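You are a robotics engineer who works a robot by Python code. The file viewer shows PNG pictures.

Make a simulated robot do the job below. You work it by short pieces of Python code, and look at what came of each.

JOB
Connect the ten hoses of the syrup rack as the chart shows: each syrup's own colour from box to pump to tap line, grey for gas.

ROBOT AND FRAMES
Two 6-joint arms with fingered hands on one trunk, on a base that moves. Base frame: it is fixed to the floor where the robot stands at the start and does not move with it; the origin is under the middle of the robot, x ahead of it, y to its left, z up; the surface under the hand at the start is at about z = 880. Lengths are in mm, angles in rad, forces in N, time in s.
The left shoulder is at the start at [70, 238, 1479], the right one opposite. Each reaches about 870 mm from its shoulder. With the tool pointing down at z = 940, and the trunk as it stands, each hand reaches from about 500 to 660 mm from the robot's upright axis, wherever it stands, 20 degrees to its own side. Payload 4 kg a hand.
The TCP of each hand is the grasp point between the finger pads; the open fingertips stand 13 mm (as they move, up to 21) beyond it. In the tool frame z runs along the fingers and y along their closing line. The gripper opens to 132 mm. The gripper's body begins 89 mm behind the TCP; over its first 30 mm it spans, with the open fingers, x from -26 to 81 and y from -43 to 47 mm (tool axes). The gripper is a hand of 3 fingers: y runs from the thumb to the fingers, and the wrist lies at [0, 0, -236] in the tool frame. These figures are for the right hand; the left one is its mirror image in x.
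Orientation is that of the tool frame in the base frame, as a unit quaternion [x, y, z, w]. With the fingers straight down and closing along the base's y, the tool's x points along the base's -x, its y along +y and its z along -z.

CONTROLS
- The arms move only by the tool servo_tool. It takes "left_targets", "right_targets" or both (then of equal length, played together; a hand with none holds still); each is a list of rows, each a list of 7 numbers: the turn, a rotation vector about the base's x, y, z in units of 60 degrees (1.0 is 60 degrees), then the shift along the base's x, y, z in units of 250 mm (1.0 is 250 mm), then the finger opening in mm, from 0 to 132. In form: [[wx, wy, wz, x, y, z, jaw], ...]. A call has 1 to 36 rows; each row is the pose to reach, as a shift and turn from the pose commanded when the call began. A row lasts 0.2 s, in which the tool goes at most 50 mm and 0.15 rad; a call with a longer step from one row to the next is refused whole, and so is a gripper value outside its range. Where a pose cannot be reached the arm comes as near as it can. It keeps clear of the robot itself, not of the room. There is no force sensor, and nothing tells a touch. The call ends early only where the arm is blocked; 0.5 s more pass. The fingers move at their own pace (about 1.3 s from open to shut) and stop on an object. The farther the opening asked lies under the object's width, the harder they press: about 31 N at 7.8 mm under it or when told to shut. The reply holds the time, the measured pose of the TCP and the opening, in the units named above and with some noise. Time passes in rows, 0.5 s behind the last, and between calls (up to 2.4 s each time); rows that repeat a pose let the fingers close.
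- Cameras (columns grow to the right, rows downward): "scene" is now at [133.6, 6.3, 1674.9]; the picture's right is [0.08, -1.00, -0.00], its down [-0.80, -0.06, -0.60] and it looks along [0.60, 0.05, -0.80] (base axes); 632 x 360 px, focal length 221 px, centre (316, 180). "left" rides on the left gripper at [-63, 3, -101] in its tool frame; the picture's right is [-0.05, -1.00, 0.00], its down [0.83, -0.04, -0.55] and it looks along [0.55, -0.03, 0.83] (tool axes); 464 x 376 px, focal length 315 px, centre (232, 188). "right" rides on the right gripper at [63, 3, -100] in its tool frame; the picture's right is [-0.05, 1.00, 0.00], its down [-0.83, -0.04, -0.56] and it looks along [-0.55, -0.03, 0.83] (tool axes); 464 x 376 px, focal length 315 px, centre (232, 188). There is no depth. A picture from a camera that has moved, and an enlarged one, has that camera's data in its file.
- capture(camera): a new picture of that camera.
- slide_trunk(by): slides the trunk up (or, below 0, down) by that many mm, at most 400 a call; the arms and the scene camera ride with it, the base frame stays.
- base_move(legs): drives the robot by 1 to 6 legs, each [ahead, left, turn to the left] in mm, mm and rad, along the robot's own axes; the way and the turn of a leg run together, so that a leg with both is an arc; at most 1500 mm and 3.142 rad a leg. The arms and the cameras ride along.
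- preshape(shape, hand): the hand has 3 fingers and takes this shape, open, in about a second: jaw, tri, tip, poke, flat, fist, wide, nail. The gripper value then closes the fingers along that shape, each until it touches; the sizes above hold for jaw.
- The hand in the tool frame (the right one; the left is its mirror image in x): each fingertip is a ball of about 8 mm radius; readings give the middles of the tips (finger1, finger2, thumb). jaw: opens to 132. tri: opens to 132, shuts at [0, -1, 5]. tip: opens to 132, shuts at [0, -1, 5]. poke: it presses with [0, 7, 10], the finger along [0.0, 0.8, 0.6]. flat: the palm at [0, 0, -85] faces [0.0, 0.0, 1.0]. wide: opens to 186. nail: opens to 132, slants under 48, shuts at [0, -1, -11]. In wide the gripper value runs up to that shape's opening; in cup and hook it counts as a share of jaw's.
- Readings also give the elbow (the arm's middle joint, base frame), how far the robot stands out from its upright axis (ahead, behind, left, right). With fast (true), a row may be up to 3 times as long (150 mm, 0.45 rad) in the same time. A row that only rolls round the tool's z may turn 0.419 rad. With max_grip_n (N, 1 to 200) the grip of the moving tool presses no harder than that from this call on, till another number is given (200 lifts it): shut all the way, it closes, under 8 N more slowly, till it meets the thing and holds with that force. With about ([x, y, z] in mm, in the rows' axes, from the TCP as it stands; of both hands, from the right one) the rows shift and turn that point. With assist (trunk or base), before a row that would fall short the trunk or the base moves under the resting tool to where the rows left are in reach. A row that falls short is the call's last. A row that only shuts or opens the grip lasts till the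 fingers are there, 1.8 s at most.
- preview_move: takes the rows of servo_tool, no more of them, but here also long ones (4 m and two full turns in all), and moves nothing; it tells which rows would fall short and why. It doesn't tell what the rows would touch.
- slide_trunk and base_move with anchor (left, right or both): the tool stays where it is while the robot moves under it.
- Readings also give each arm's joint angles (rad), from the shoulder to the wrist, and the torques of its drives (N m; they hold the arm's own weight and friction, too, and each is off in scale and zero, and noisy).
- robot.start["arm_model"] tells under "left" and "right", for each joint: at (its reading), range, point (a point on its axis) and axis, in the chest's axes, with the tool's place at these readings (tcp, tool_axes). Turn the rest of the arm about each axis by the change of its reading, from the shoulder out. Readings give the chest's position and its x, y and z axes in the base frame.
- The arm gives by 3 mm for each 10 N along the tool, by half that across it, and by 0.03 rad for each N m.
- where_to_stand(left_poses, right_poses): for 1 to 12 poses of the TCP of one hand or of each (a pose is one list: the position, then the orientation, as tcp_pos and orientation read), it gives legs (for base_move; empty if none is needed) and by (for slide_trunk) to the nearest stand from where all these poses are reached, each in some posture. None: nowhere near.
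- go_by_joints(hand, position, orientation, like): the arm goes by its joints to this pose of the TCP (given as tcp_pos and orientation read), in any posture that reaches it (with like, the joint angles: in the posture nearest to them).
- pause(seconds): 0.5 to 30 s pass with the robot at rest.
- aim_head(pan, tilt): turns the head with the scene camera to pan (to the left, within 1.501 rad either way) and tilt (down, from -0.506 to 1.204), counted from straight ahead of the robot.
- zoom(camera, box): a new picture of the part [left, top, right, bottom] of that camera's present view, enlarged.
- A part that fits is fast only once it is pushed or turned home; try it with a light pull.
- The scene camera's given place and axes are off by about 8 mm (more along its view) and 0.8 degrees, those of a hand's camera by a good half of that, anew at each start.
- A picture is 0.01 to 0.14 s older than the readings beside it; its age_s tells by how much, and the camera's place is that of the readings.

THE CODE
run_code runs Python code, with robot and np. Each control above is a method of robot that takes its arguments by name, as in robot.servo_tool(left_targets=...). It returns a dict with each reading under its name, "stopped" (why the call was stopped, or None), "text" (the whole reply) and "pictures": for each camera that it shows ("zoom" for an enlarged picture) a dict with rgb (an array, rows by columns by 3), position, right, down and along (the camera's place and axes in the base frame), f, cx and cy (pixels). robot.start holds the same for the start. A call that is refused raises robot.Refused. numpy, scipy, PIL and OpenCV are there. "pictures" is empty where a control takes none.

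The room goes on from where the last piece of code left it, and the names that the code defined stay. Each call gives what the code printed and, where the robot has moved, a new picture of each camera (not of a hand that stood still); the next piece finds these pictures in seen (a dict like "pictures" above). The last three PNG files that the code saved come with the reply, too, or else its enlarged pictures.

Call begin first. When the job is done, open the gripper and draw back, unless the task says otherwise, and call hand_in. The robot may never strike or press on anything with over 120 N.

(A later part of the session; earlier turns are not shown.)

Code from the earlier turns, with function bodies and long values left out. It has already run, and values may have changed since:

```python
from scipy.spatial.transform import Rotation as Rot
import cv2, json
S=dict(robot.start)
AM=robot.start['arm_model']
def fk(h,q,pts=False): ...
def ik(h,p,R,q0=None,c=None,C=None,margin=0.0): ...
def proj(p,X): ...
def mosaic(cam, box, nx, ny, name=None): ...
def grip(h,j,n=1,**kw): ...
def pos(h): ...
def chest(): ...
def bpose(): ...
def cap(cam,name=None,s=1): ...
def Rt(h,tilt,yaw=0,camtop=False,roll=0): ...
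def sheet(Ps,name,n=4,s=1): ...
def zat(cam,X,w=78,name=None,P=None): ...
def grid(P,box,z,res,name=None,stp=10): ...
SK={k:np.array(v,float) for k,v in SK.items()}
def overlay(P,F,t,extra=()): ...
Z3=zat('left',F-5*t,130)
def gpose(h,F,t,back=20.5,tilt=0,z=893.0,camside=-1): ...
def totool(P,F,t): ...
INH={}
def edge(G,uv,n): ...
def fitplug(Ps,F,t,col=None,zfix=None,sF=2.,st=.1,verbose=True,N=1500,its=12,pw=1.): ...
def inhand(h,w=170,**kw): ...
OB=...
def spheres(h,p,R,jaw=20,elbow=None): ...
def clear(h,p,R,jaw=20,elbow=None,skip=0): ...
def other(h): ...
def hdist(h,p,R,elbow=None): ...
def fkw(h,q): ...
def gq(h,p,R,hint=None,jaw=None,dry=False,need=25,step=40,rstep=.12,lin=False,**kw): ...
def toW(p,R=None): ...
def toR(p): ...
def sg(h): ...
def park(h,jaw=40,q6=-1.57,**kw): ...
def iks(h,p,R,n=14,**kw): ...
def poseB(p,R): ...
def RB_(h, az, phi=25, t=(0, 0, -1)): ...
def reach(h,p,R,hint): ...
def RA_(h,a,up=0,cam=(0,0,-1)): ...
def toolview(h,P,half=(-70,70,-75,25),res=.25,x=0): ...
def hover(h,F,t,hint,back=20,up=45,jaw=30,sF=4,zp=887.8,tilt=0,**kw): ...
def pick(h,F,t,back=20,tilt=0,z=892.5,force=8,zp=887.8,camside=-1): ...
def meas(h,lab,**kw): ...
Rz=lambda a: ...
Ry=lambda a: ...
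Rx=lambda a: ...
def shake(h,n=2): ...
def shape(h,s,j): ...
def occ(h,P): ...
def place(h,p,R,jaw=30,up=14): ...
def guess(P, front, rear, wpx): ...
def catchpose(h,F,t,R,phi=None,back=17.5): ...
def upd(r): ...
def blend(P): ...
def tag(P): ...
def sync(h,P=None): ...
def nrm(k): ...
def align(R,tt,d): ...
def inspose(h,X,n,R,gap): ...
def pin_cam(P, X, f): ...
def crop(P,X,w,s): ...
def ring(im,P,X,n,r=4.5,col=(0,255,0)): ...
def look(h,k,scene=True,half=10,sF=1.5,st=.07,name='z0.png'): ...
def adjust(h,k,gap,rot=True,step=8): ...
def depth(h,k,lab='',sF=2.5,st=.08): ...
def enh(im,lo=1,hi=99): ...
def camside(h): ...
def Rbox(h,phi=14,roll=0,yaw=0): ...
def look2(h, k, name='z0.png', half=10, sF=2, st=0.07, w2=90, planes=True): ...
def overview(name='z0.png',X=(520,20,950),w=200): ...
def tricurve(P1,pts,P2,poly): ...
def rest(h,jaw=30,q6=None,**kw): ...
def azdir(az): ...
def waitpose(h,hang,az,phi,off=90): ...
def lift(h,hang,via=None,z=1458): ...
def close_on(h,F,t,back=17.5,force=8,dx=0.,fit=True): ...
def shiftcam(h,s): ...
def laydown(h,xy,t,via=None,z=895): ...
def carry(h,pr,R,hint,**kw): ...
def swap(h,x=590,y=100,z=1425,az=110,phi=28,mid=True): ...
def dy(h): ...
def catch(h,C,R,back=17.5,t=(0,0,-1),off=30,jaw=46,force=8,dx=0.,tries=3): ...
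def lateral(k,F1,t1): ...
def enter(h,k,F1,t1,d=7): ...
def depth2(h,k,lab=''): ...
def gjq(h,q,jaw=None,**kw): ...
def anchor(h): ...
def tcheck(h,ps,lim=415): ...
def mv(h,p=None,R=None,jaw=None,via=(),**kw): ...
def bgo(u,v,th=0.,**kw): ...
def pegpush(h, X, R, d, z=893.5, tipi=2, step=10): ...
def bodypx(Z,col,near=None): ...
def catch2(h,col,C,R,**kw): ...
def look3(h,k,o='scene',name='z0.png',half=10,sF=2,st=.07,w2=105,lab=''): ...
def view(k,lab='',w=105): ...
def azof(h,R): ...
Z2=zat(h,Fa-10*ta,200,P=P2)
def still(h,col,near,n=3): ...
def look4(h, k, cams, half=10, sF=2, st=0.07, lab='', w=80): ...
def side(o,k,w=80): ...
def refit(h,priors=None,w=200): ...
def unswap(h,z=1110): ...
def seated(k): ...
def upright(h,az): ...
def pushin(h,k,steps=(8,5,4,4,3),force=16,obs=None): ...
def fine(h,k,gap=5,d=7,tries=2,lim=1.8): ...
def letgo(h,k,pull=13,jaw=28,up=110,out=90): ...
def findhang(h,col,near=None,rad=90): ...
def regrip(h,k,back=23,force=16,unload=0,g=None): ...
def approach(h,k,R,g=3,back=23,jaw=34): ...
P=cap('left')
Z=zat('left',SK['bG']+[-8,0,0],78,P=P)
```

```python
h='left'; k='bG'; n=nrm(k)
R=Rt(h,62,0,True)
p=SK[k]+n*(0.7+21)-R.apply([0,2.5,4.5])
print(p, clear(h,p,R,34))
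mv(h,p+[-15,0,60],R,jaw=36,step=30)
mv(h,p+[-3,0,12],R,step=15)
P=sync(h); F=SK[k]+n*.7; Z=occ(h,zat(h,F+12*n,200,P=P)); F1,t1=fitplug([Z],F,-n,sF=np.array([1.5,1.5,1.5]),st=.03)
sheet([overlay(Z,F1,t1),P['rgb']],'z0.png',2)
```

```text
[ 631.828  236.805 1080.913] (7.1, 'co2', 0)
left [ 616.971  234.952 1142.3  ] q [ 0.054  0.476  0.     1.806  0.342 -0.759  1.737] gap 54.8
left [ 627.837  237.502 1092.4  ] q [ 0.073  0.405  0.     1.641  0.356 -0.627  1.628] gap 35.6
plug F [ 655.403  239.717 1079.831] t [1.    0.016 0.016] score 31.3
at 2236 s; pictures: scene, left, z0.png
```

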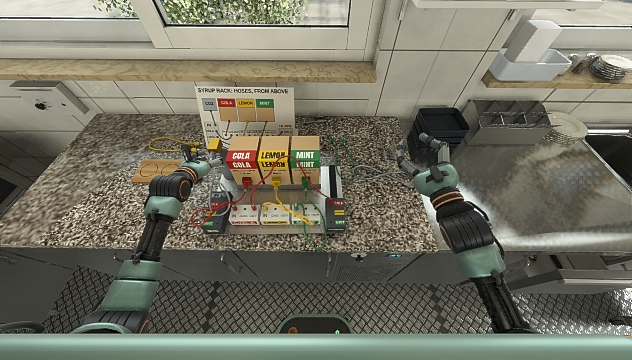

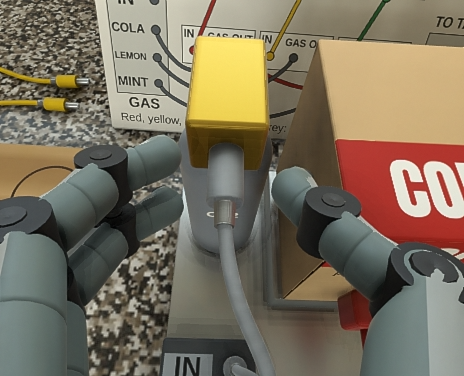

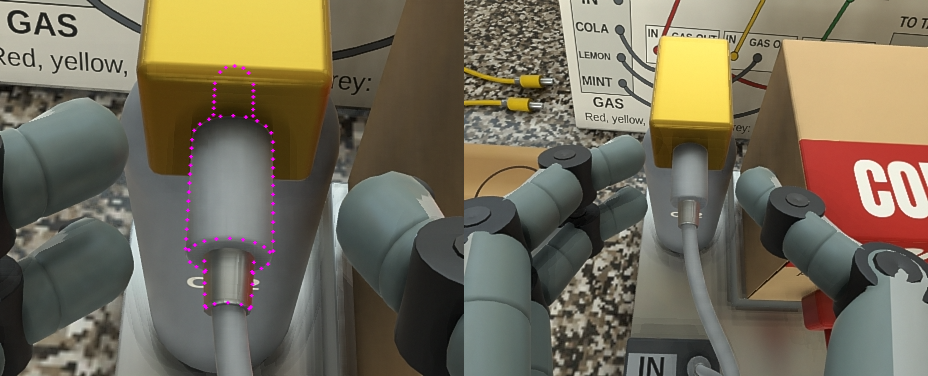

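```python
F=(F1+SK[k]+n*.7)/2
p=F+20*n-R.apply([0,2.5,4.5])
mv(h,p,R,step=6,jaw=26)
P=sync(h); Z=occ(h,zat(h,F+12*n,200,P=P)); F1,t1=fitplug([Z],F,-n,sF=np.array([1.2,1.2,1.2]),st=.03)
m=F1+20*n-R.apply([0,2.5,4.5])-pos(h); print(m)
mv(h,pos(h)+m*.7,R,step=4)
grip(h,0,3,max_grip_n=16); print(dy(h),S[h+'_finger_gap'])
P=sync(h); INH[h]=totool(P,F1,-n)
ims=pushin(h,k,steps=(2,2,2),force=16)
sheet(ims,'z0.png',3)
```

```text
left [ 632.77   235.464 1081.7  ] q [ 0.086  0.386  0.     1.595  0.375 -0.599  1.583] gap 29.5
plug F [ 656.496  238.939 1080.393] t [1.    0.014 0.025] score 33.0
[0.117 0.658 1.235]
left [ 632.243  236.566 1083.5  ] q [ 0.087  0.387  0.     1.595  0.379 -0.6    1.583] gap 24.5
1.0999999999999996 7.0
cmd 2 moved 0.3 dtau [ 2.9 -0.7  0.5] dy 1.1 7.0
cmd 4 moved 1.6 dtau [ 4.4 -0.   1.1] dy 0.4 7.1
cmd 6 moved 2.0 dtau [ 5.5 -0.5  0.8] dy 0.4 6.9
at 2243 s; pictures: scene, left, z0.png
```

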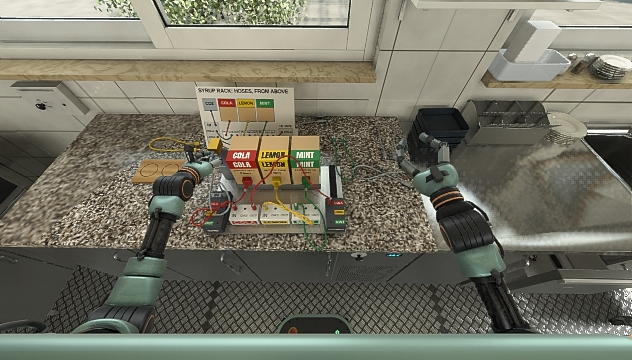

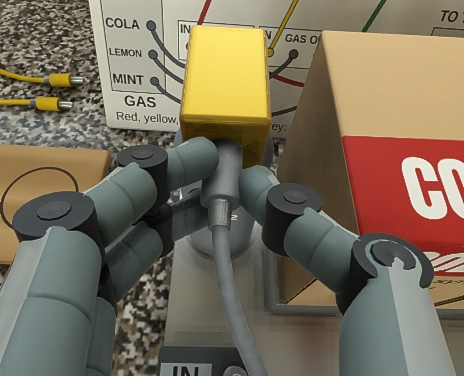

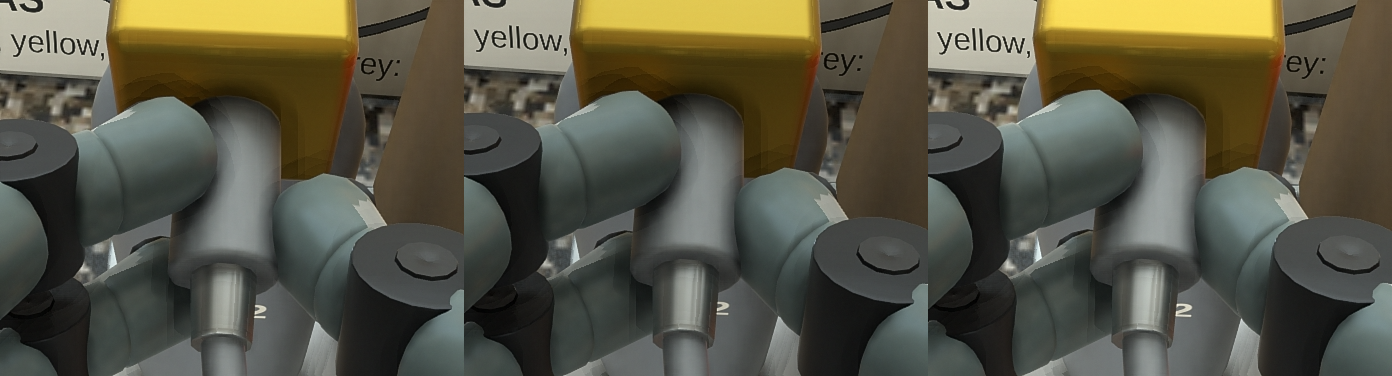

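```python
mv(h,pos(h)+n*3,step=4,quiet=True)
grip(h,34,2,max_grip_n=10)
mv(h,pos(h)+[-10,0,50],step=15,quiet=True)
mv(h,[654.5,235,1215],Rt(h,33,0,True),jaw=120,step=30)
P=cap('left'); Z1=zat('left',SK['bG']+[-8,0,0],78,P=P); print(P['position'])
mv(h,[591,-40,1225],Rt(h,33,0,True),jaw=132,step=40,via=[([600,200,1230],None,None)])
P=cap('left'); print(P['position']); Z2=zat('left',SK['bM']+[-8,0,0],78,P=P); Z3=zat('left',SK['bL']+[-8,0,0],78,P=P)
sheet([enh(Z1['rgb']),enh(Z2['rgb']),enh(Z3['rgb'])],'z0.png',3,1.4)
```

```text
left [ 656.575  234.744 1214.7  ] q [ 0.632  0.361  0.     1.553  0.354 -1.611  1.566] gap 118.0
[ 659.564  237.073 1336.257]
Traceback (most recent call last):
  File "code262", line 6, in <module>
    mv(h,[591,-40,1225],Rt(h,33,0,True),jaw=132,step=40,via=[([600,200,1230],None,None)])
    ~~^^^^^^^^^^^^^^^^^^^^^^^^^^^^^^^^^^^^^^^^^^^^^^^^^^^^^^^^^^^^^^^^^^^^^^^^^^^^^^^^^^^
  File "code125", line 14, in mv
    tcheck(h,[np.array(w[0],float) for w in list(via)+[(p,)] if w[0] is not None]+[pos(h)]); return _mv0(h,p,R,jaw,via=via,**kw)
                                                                                                    ~~~~^^^^^^^^^^^^^^^^^^^^^^^^
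  File "code19", line 38, in mv
    if 'every row is in reach' not in t: raise Short(t.split('\n')[0])
                                         ^^^^^^^^^^^^^^^^^^^^^^^^^^^^^
Short: left hand would fall short: row 7, 8, 9 (row 7: the arm would meet the robot's body; short by 26.0 mm and 0.0 rad; no clear posture reaches the last pose from here; it does with the base -71.0 mm ahead and -71.0 to the left; it does with the tool turned by [-0.436, -0.07, -0.279] rad about the base axes; with assist the robot looks for a place from which the rows are in reach)
at 2247 s; pictures: scene, left, 3256_zoom.png
```

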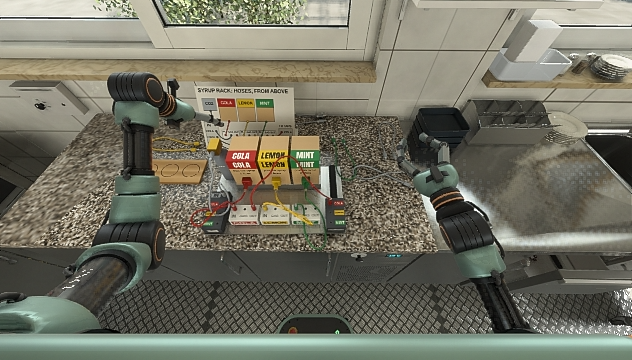

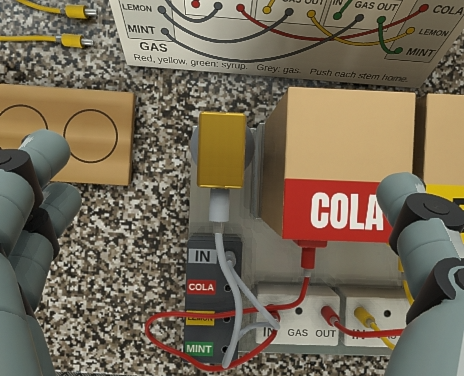

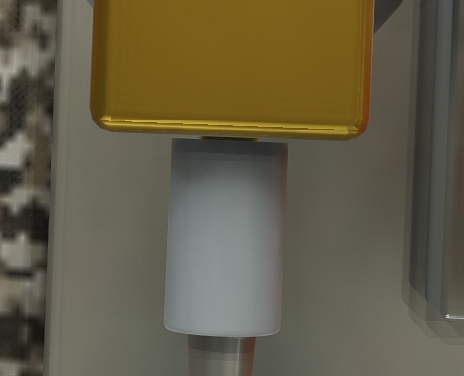

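```python
mv(h,[591,180,1228],Rt(h,33,0,True),jaw=132,step=40)
bgo(-20,-400)
print(pos(h))
mv(h,[589,-100,1222],Rt(h,33,0,True),jaw=132,step=40)
P=cap('left'); print(P['position']); Z2=zat('left',SK['bM']+[-8,0,0],78,P=P); Z3=zat('left',SK['bL']+[-8,0,0],78,P=P)
sheet([enh(Z2['rgb']),enh(Z3['rgb'])],'z0.png',2,1.6)
```

```text
left [ 590.199  178.28  1228.   ] q [ 0.476  0.291  0.     1.901  0.293 -1.782  1.672] gap 131.6
base [ -23.055 -402.074   -0.007] 
[ 589.829  -97.302 1227.8  ]
left [ 587.708  -99.686 1220.4  ] q [ 0.463  0.281  0.     1.902  0.284 -1.773  1.669] gap 131.6
[ 590.605  -96.529 1340.822]
at 2252 s; pictures: scene, right, left, z0.png
```

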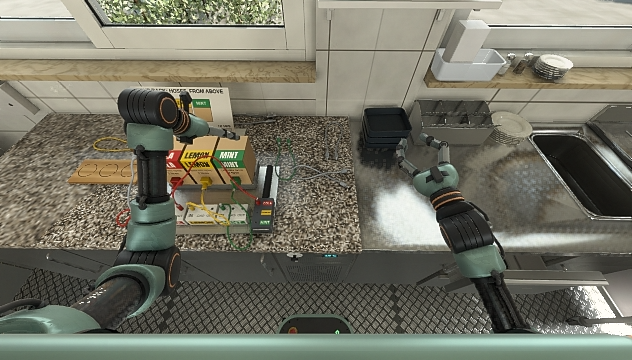

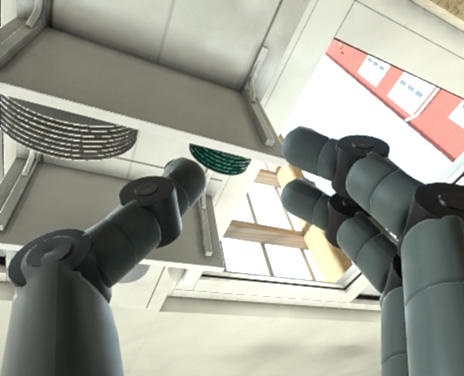

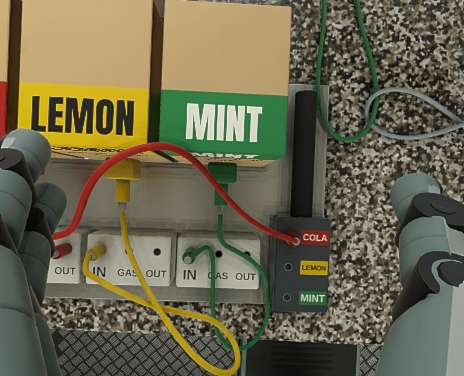

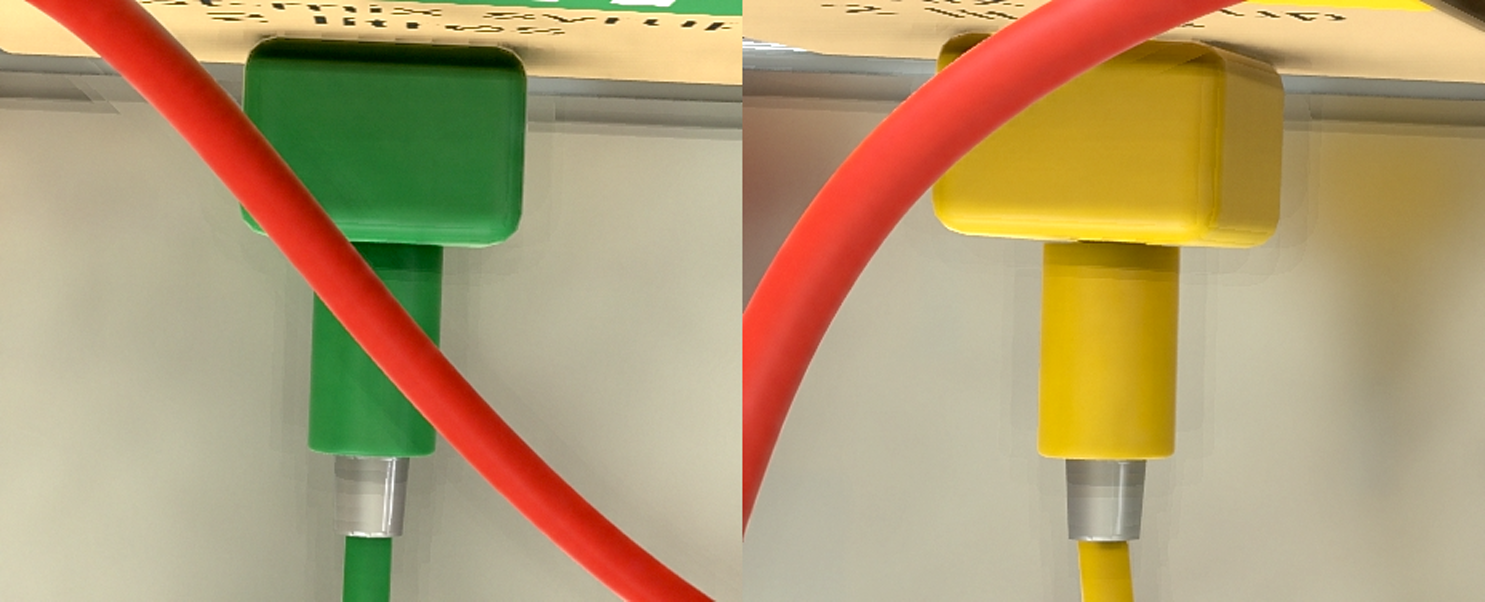

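```python
mv(h,[560,-130,1230],jaw=40,step=40,quiet=True)
rest('left',quiet=True)
bgo(30,-420)
P=cap('scene'); u,v=proj(P,[850,-360,885]); 
M=mosaic('scene',[u-100,v-55,u+100,v+59],2,2,'z0.png')
grid(M,[600,1120,-620,-120],886,.5,'z1.png',stp=50); None
```

```text
base [  29.868 -419.098    0.007]
at 2258 s; pictures: scene, right, left, z0.png, z1.png
```

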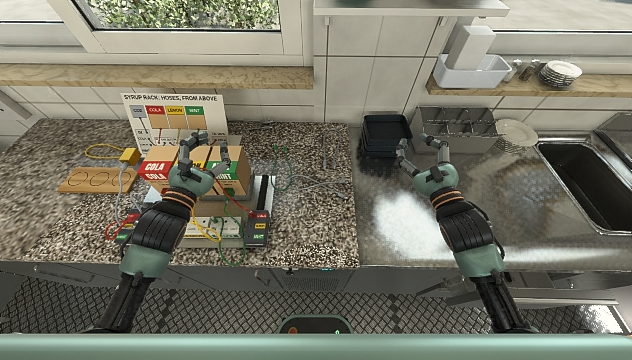

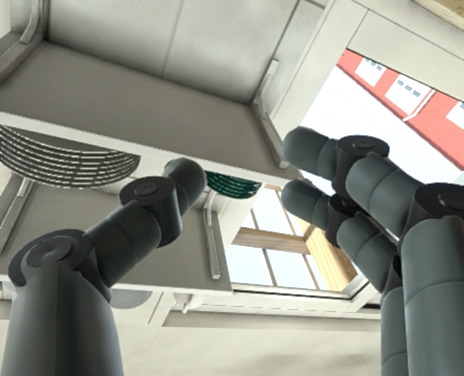

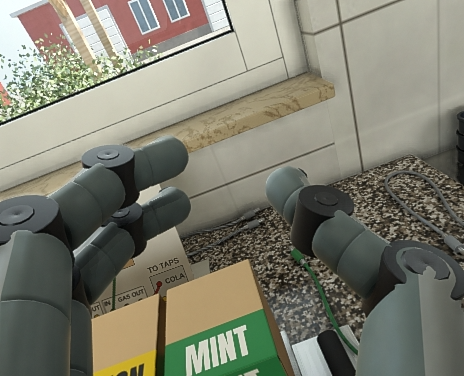

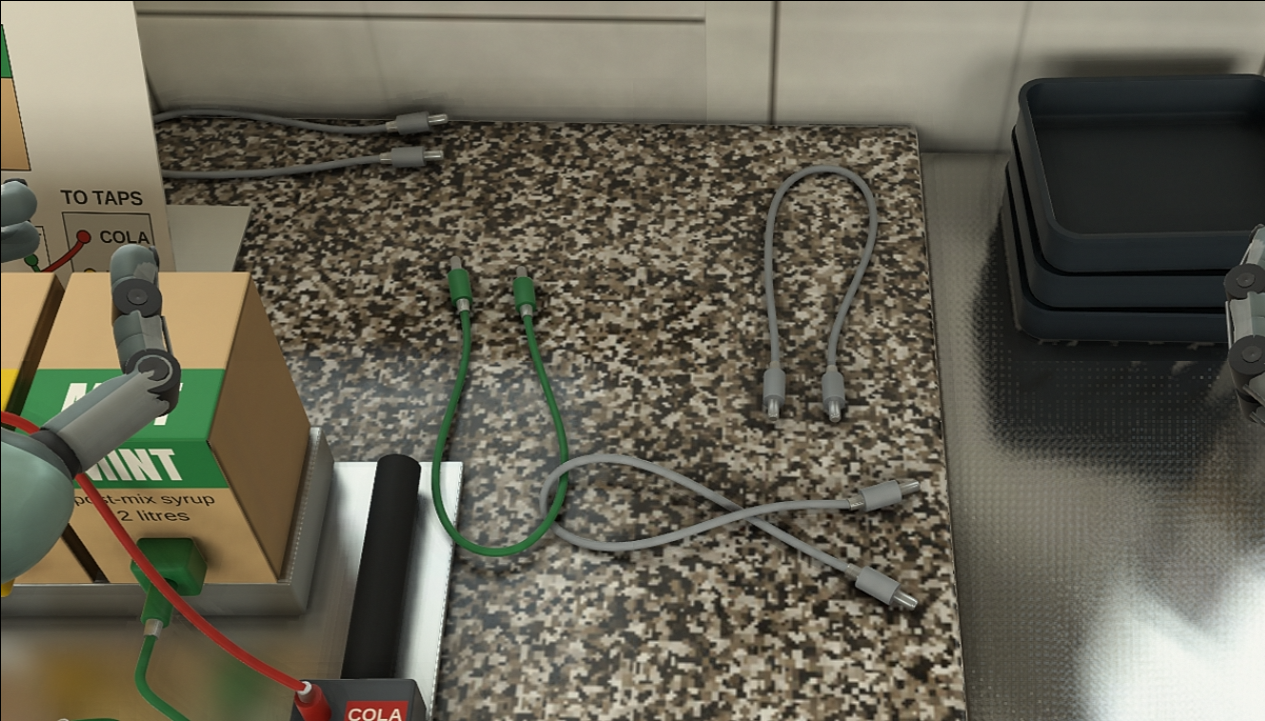

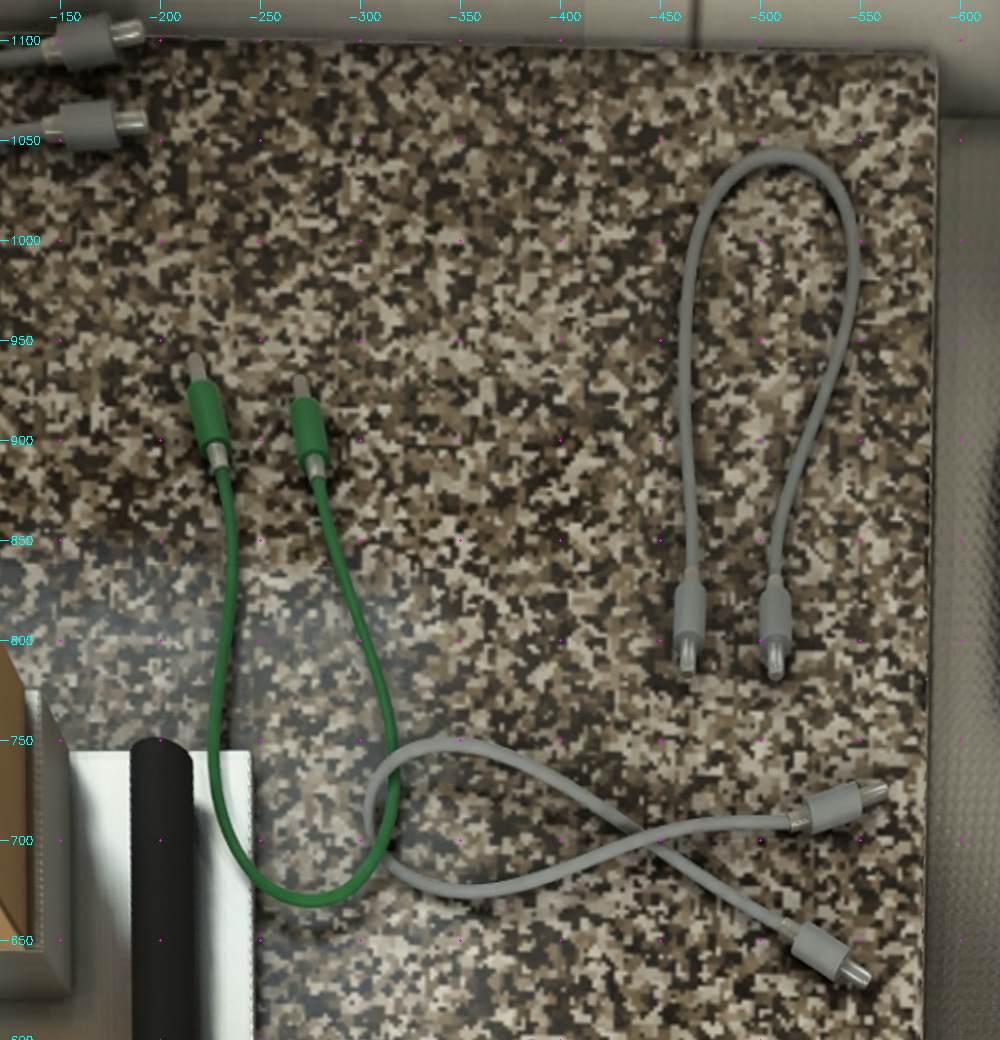

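```python
def iktest(h,p,R,base,zc,hint):
    c0,C0=chest(); b=bpose(); cr=Rot.from_euler('z',-b[2]).apply(c0-[b[0],b[1],0]); Cr=Rot.from_euler('z',-b[2]).as_matrix()@C0
    Rz=Rot.from_euler('z',base[2]); c=Rz.apply([cr[0],cr[1],zc])+[base[0],base[1],0]; C=Rz.as_matrix()@Cr
    q,e=ik(h,p,R,q0=hint,c=c,C=C); pp,Rm,P=fk(h,q,True)
    return np.round(q,2),round(e,1),np.round(C@P[3]+c)
print([ (m) for m in AM['left']['range']], S['stands out'], S['trunk travel left (down, up)'])
p,R=gpose('left',[801,-464,887.8],[-1,0,0],back=21.5,z=877,camside=1)
for zc in (1480,1400,1330,1250):
    print(zc,iktest('left',p,R,(85,-690,0),zc,[.3,0,0,1.3,0,-1.5,-1.5]),iktest('left',p,R,(85,-690,0),zc,[.3,0,0,1.3,0,-1.5,1.5]))
```

```text
[[-1.15192, 2.96706], [-0.40143, 2.56563], [0.0, 0.0], [0.03491, 2.51327], [-2.86234, 2.86234], [-2.00713, 2.00713], [-3.00197, 3.00197]] [554.0, 270.0, 449.0, 448.0] [-926.0, 14.0]
1480 (array([ 0.92, -0.01,  0.  ,  0.19, -0.01, -0.83, -1.56]), np.float64(88.0), array([ 432., -458., 1309.])) (array([ 0.92, -0.01,  0.  ,  0.19, -0.01, -0.83, -1.56]), np.float64(88.0), array([ 432., -458., 1309.]))
1400 (array([ 1.04, -0.01,  0.  ,  0.19, -0.  , -1.02, -1.56]), np.float64(59.0), array([ 450., -459., 1263.])) (array([ 1.04, -0.01,  0.  ,  0.19, -0.  , -1.02, -1.56]), np.float64(59.0), array([ 450., -459., 1263.]))
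1330 (array([ 1.14, -0.01,  0.  ,  0.19, -0.  , -1.18, -1.56]), np.float64(40.2), array([ 463., -459., 1224.])) (array([ 1.14, -0.01,  0.  ,  0.19, -0.  , -1.18, -1.56]), np.float64(40.2), array([ 463., -459., 1224.]))
1250 (array([ 1.27, -0.01,  0.  ,  0.19, -0.  , -1.36, -1.56]), np.float64(25.5), array([ 474., -459., 1183.])) (array([ 1.27, -0.01,  0.  ,  0.19, -0.  , -1.36, -1.56]), np.float64(25.5), array([ 474., -459., 1183.]))
at 2258 s; pictures: none, as the robot has not moved
```

```python
bgo(-20,60)
h='left'
R=RB_(h,100,57); p=np.array([548,345,958.])
print(clear(h,p,R,120), reach(h,p,R,[.3,0,0,1.4,.5,-1.5,-2.7]))
for az in (90,100,110,120):
    R=RB_(h,az,57); p=np.r_[SK['gIN'][:2],958]+125*azdir(az)
    print(az,p,clear(h,p,R,120), reach(h,p,R,[.3,.4,0,1.4,.5,-1.5,-2.7]))
```

```text
base [-17.912  63.505  -0.006] 
(49.6, 'gas', 1) ('noik', array([ 0.316,  0.41 ,  0.   ,  1.106,  1.205, -1.379, -3.002]))
90 [567.1 351.1 958. ] (57.2, 'counter', 0) ('noik', array([ 0.4  ,  0.388,  0.   ,  1.056,  1.119, -1.466, -3.002]))
100 [545.394 349.201 958.   ] (52.9, 'gas', 1) ('noik', array([ 0.309,  0.419,  0.   ,  1.112,  1.214, -1.38 , -3.002]))
110 [524.347 343.562 958.   ] (39.4, 'gas', 0) ('noik', array([ 0.198,  0.444,  0.   ,  1.185,  1.313, -1.264, -3.002]))
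120 [504.6   334.353 958.   ] (21.3, 'gas', 0) ('noik', array([ 0.066,  0.457,  0.   ,  1.279,  1.408, -1.109, -3.002]))
at 2261 s; pictures: scene, right, left
```

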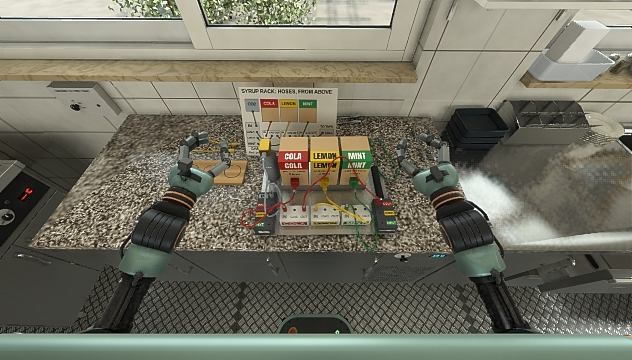

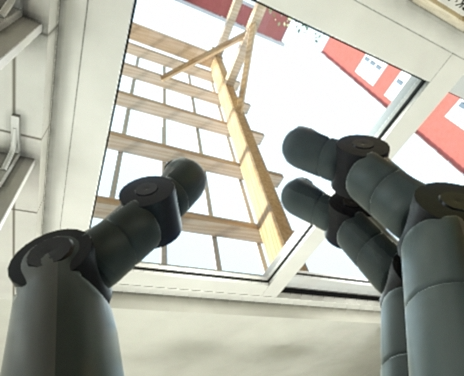

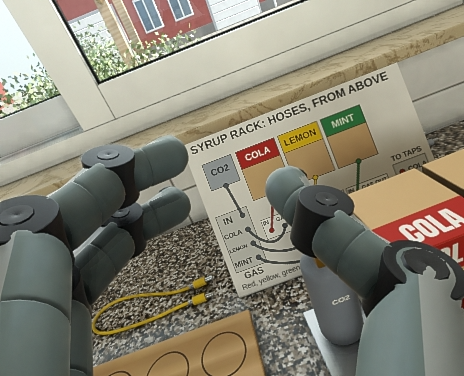

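```python
for az in (90,100,110,120):
    R=RB_(h,az,57); p=np.r_[SK['gIN'][:2],958]+135*azdir(az)
    print(az,p,clear(h,p,R,120), reach(h,p,R,[.3,.4,0,1.4,1.1,-1.5,2.7]))
print(S['left_joint angles'])
```

```text
90 [567.1 361.1 958. ] (57.2, 'counter', 0) ('noik', array([ 0.813,  0.386,  0.   ,  0.188,  1.156, -1.465,  2.487]))
100 [543.657 359.049 958.   ] (57.2, 'counter', 0) ('noik', array([ 0.755,  0.406,  0.   ,  0.188,  1.279, -1.45 ,  2.524]))
110 [520.927 352.959 958.   ] (47.3, 'gas', 1) ('OK', array([ 0.361,  0.445,  0.   ,  0.791,  1.472, -1.359,  2.86 ]))
120 [499.6   343.013 958.   ] (28.8, 'gas', 0) ('noik', array([ 0.12 ,  0.469,  0.   ,  1.087,  1.585, -1.158,  3.002]))
[-0.354, 0.461, 0.0, 2.313, -0.021, -0.318, 1.632]
at 2261 s; pictures: scene
```

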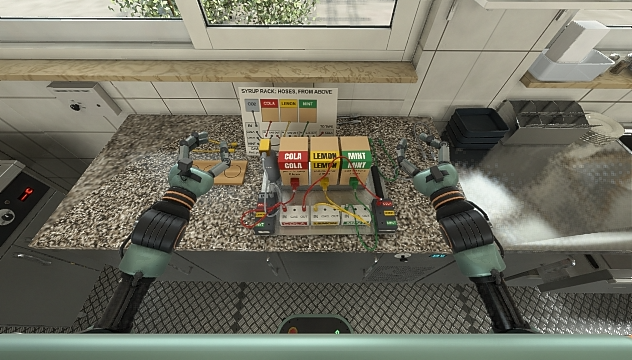

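```python
az=108; R=RB_(h,az,57); p=np.r_[SK['gIN'][:2],958]+140*azdir(az)
gq(h,p+[0,20,110],R,hint=[.3,.4,0,1.0,1.4,-1.4,2.8],jaw=120,lin=True)
mv(h,p,R,step=25)
P=cap(h); print(P['position'])
Z=zat(h,SK['gIN']+[0,0,6],78,P=P)
sheet([enh(Z['rgb'])[::-1,::-1],P['rgb'][::-1,::-1]],'z0.png',2,1.8)
VA=[mosaic(h,[0,0,464,376],2,2)]
```

```text
Traceback (most recent call last):
  File "code269", line 2, in <module>
    gq(h,p+[0,20,110],R,hint=[.3,.4,0,1.0,1.4,-1.4,2.8],jaw=120,lin=True)
    ~~^^^^^^^^^^^^^^^^^^^^^^^^^^^^^^^^^^^^^^^^^^^^^^^^^^^^^^^^^^^^^^^^^^^
  File "code31", line 35, in gq
    if e>1: raise Short('no ik %s %.1f'%(q1,e))
            ^^^^^^^^^^^^^^^^^^^^^^^^^^^^^^^^^^^
Short: no ik [ 0.363  0.585  0.     1.01   1.592 -1.522  3.002] 18.0
at 2261 s; pictures: none, as the robot has not moved
```

```python
az=104; R=RB_(h,az,57); p=np.r_[SK['gIN'][:2],958]+135*azdir(az)
print(reach(h,p,R,[.3,.4,0,1.4,1.1,-1.5,2.7]))
bgo(0,130)
print(reach(h,p,R,[.3,.4,0,1.4,1.1,-1.5,2.7]))
for a in (90,95,100):
  for ph in (50,57):
    print(a,ph,reach(h,np.r_[SK['gIN'][:2],958]+135*azdir(a),RB_(h,a,ph),[.3,.4,0,1.4,1.1,-1.5,2.7]),reach(h,np.r_[SK['gIN'][:2],1040]+135*azdir(a),RB_(h,a,ph),[.3,.4,0,1.4,1.1,-1.5,2.7]))
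```

```text
('OK', array([ 0.632,  0.416,  0.   ,  0.367,  1.357, -1.451,  2.625]))
base [ -1.12  127.82    0.002] 
('OK', array([ 0.343,  0.344,  0.   ,  0.901,  1.355, -1.391,  2.909]))
90 50 ('noik', array([ 0.834,  0.277,  0.   ,  0.188,  1.034, -1.447,  2.552])) ('OK', array([ 0.575,  0.33 ,  0.   ,  0.906,  1.129, -1.682,  2.964]))
90 57 ('noik', array([ 0.803,  0.295,  0.   ,  0.188,  1.145, -1.473,  2.511])) ('OK', array([ 0.625,  0.341,  0.   ,  0.74 ,  1.233, -1.683,  2.859]))
95 50 ('OK', array([ 0.555,  0.301,  0.   ,  0.673,  1.127, -1.486,  2.804])) ('noik', array([ 0.495,  0.355,  0.   ,  0.992,  1.199, -1.637,  3.002]))
95 57 ('OK', array([ 0.72 ,  0.307,  0.   ,  0.293,  1.216, -1.479,  2.576])) ('OK', array([ 0.476,  0.372,  0.   ,  0.966,  1.313, -1.619,  2.997]))
100 50 ('OK', array([ 0.407,  0.32 ,  0.   ,  0.9  ,  1.181, -1.44 ,  2.945])) ('noik', array([ 0.423,  0.379,  0.   ,  1.047,  1.277, -1.58 ,  3.002]))
100 57 ('OK', array([ 0.463,  0.33 ,  0.   ,  0.723,  1.311, -1.451,  2.805])) ('noik', array([ 0.395,  0.394,  0.   ,  1.036,  1.389, -1.556,  3.002]))
at 2263 s; pictures: scene, right, left
```

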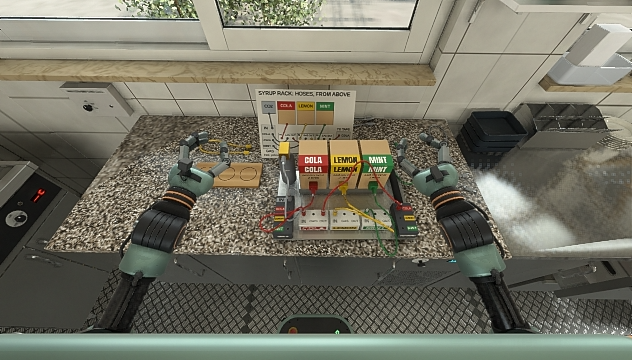

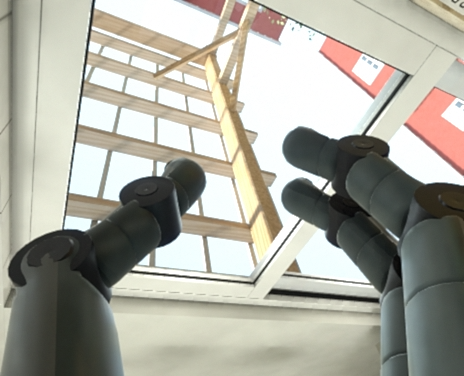

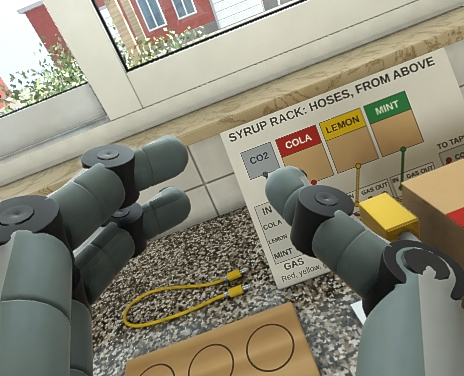

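```python
gq(h,np.r_[SK['gIN'][:2],1050]+145*azdir(91),RB_(h,91,57),hint=[.6,.34,0,.8,1.2,-1.6,2.8],jaw=120,lin=True)
VA=[mosaic(h,[0,0,464,376],2,2)]
mv(h,np.r_[SK['gIN'][:2],957]+135*azdir(98),RB_(h,98,57),step=25)
P=cap(h); print(P['position'])
Z=zat(h,SK['gIN']+[0,0,6],78,P=P)
sheet([enh(Z['rgb'])[::-1,::-1],P['rgb'][::-1,::-1]],'z0.png',2,1.8)
VA+=[mosaic(h,[0,0,464,376],2,2)]
```

```text
left [ 563.045  367.104 1051.5  ] q [ 0.581  0.374  0.     0.833  1.279 -1.7    2.913] gap 118.4
left [547.954 359.885 956.7  ] q [ 0.55   0.326  0.     0.578  1.285 -1.48   2.717] gap 118.4
[530.265 479.843 954.131]
at 2271 s; pictures: scene, right, left, z0.png
```

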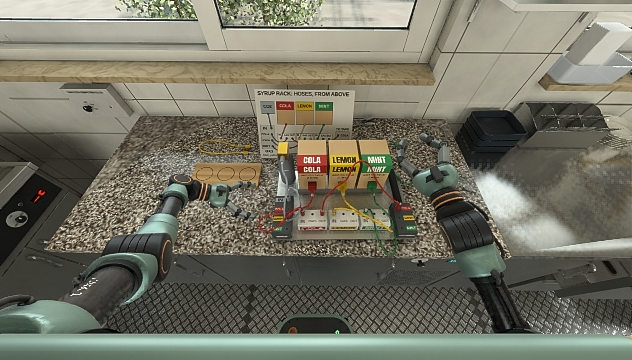

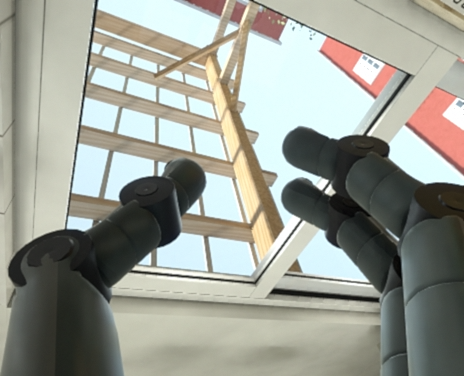

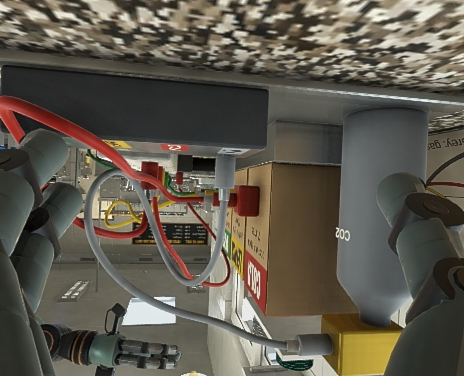

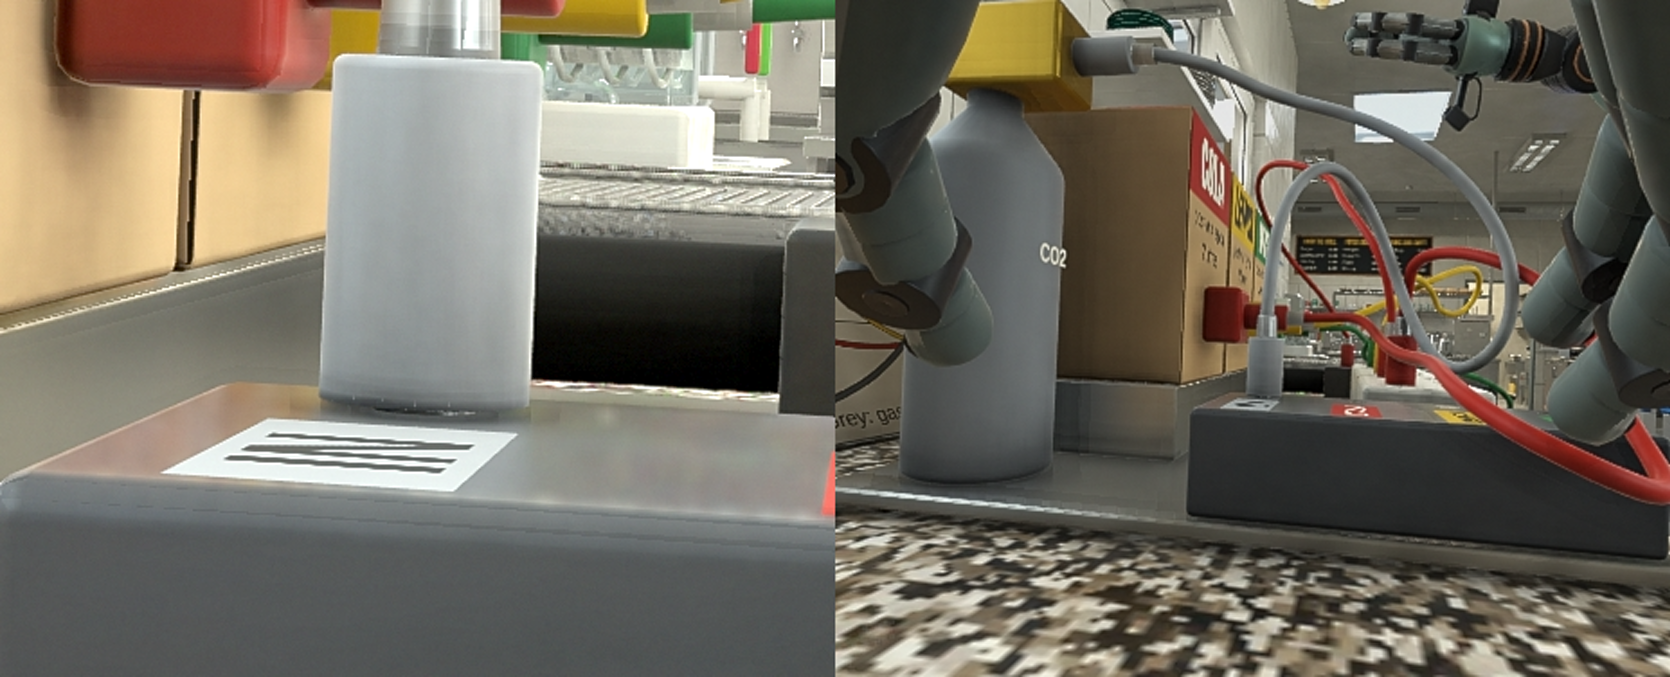

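```python
mv(h,pos(h)+[0,0,-20],step=10)
P=cap(h); print(P['position'])
Z=zat(h,SK['gIN']+[0,0,6],78,P=P)
sheet([enh(Z['rgb'])[::-1,::-1]],'z0.png',1,2.2)
```

```text
left [549.549 358.504 937.4  ] q [ 0.71   0.307  0.     0.222  1.258 -1.415  2.525] gap 118.4
[529.792 479.269 934.64 ]
at 2272 s; pictures: scene, left, z0.png
```

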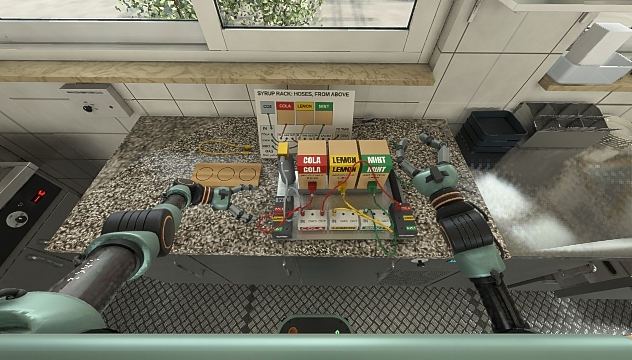

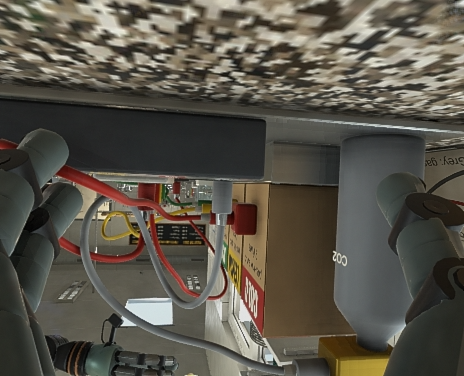

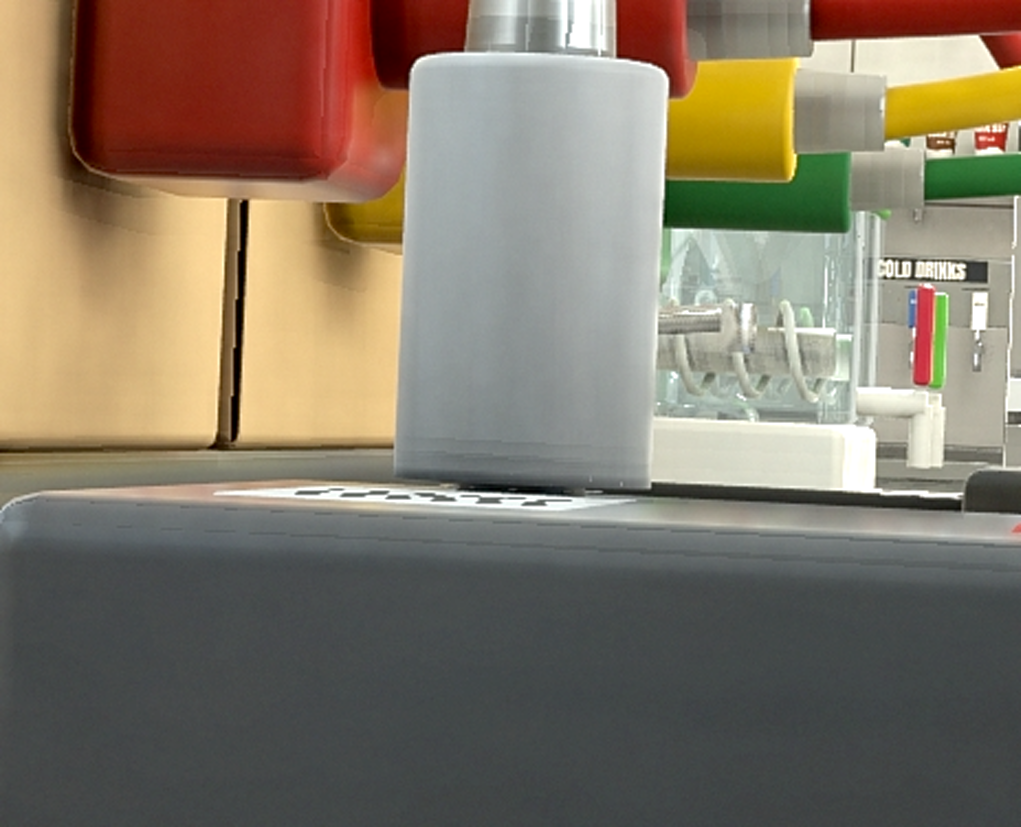

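```python
mv(h,pos(h)+[0,0,25],step=15,quiet=True)
k='gIN'; n=nrm(k); R=RB_(h,95,40)
for nm in ('p_gIN','f_gIN'): OB.pop(nm,None)
p=SK[k]+n*21.5-R.apply([0,2.5,4.5]); print(reach(h,p,R,S[h+'_joint angles']),reach(h,p+50*azdir(95)+[0,0,25],R,S[h+'_joint angles']),clear(h,p,R,30))
for az in (90,95,100,110):
  for ph in (35,40):
    R=RB_(h,az,ph); p=SK[k]+n*21.5-R.apply([0,2.5,4.5]); print(az,ph,reach(h,p,R,S[h+'_joint angles']),reach(h,p,R,[.3,.3,0,1.2,1,-1.4,-2.7]))
```

```text
('noik', array([ 0.546,  0.044,  0.   ,  0.805,  0.782, -1.39 ,  3.002])) ('noik', array([ 0.522,  0.143,  0.   ,  0.906,  0.861, -1.495,  3.002])) (5.2, 'gas', 0)
90 35 ('noik', array([ 0.575,  0.011,  0.   ,  0.813,  0.646, -1.44 ,  3.002])) ('noik', array([ 0.464, -0.031,  0.   ,  1.067,  0.521, -1.49 , -3.002]))
90 40 ('OK', array([ 0.56 ,  0.032,  0.   ,  0.814,  0.734, -1.434,  2.999])) ('noik', array([ 0.447, -0.005,  0.   ,  1.073,  0.615, -1.477, -3.002]))
95 35 ('noik', array([ 0.57 ,  0.025,  0.   ,  0.79 ,  0.696, -1.397,  3.002])) ('noik', array([ 0.445, -0.02 ,  0.   ,  1.074,  0.552, -1.451, -3.002]))
95 40 ('noik', array([ 0.546,  0.044,  0.   ,  0.805,  0.782, -1.39 ,  3.002])) ('noik', array([ 0.427,  0.006,  0.   ,  1.081,  0.645, -1.434, -3.002]))
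100 35 ('noik', array([ 0.567,  0.038,  0.   ,  0.762,  0.75 , -1.352,  3.002])) ('noik', array([ 0.426, -0.008,  0.   ,  1.08 ,  0.586, -1.408, -3.002]))
100 40 ('noik', array([ 0.532,  0.056,  0.   ,  0.795,  0.834, -1.343,  3.002])) ('noik', array([ 0.406,  0.016,  0.   ,  1.088,  0.678, -1.387, -3.002]))
110 35 ('noik', array([ 0.563,  0.06 ,  0.   ,  0.693,  0.862, -1.254,  3.002])) ('OK', array([ 0.349, -0.013,  0.   ,  1.181,  0.573, -1.336, -2.868]))
110 40 ('noik', array([ 0.486,  0.075,  0.   ,  0.791,  0.946, -1.239,  3.002])) ('OK', array([ 0.335,  0.02 ,  0.   ,  1.16 ,  0.699, -1.294, -2.922]))
at 2273 s; pictures: scene, left
```

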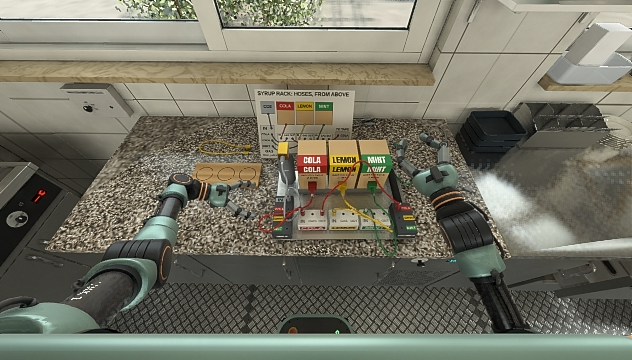

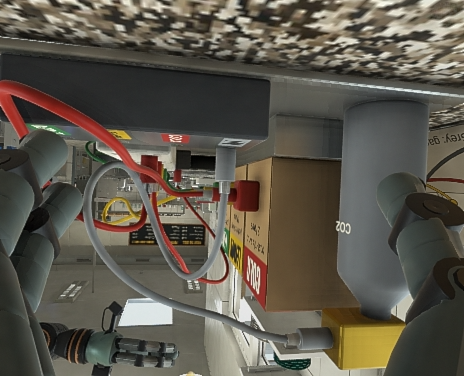

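```python
mv(h,np.r_[SK['gIN'][:2],1050]+145*azdir(91),RB_(h,91,57),step=30,quiet=True)
gq(h,[520,400,1130],Rt(h,10,-70,True),hint=[.4,.3,0,1.5,.5,-1.5,1.5],jaw=120,lin=True)
gq(h,[500,330,1130],RB_(h,180,10),hint=[.4,.3,0,1.5,.2,-1.5,-1.5],jaw=120,lin=True)
VA+=[mosaic(h,[0,0,464,376],2,2)]
gq(h,[520,340,1060],RB_(h,115,38),hint=[.4,.1,0,1.3,.7,-1.4,-2.8],jaw=120,lin=True)
VA+=[mosaic(h,[0,0,464,376],2,2)]
VA+=[overview(None,X=(520,140,980),w=200)]
sheet([cv2.resize(v['rgb'],(696,564)) for v in VA[:4]],'z0.png',2)
```

```text
Traceback (most recent call last):
  File "code274", line 2, in <module>
    gq(h,[520,400,1130],Rt(h,10,-70,True),hint=[.4,.3,0,1.5,.5,-1.5,1.5],jaw=120,lin=True)
    ~~^^^^^^^^^^^^^^^^^^^^^^^^^^^^^^^^^^^^^^^^^^^^^^^^^^^^^^^^^^^^^^^^^^^^^^^^^^^^^^^^^^^^
  File "code31", line 35, in gq
    if e>1: raise Short('no ik %s %.1f'%(q1,e))
            ^^^^^^^^^^^^^^^^^^^^^^^^^^^^^^^^^^^
Short: no ik [ 0.388  0.297  0.     1.761  0.533 -2.007  0.52 ] 13.4
at 2274 s; pictures: scene, left
```

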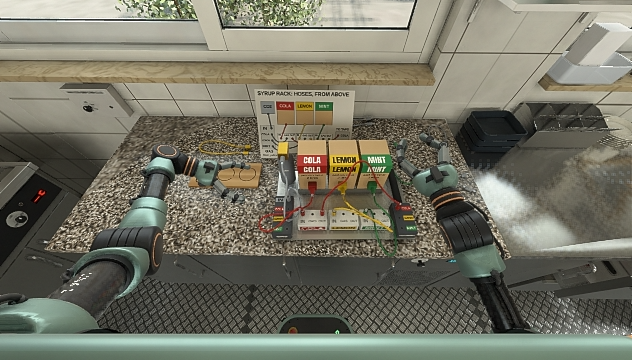

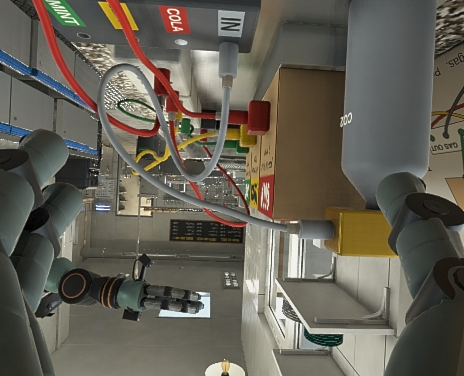

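```python
gq(h,[530,390,1090],RB_(h,118,40),hint=[.4,.2,0,1.3,.8,-1.4,-2.8],jaw=60,lin=True)
grip(h,120,1)
VA+=[mosaic(h,[0,0,464,376],2,2)]
gq(h,[440,300,1110],RB_(h,160,30),hint=[.2,.1,0,1.6,.3,-1.4,-2],jaw=120,lin=True)
VA+=[mosaic(h,[0,0,464,376],2,2)]
VA+=[overview(None,X=(520,140,980),w=200)]
sheet([cv2.resize(v['rgb'],(696,564)) for v in VA[:4]],'z0.png',2)
```

```text
left [ 530.638  391.053 1090.2  ] q [ 0.164  0.545  0.     1.688  1.145 -1.445 -2.559] gap 60.5
left [ 441.285  298.269 1109.   ] q [-0.154 -0.169  0.     2.327  0.045 -1.686 -1.986] gap 118.2
at 2291 s; pictures: scene, left, z0.png
```

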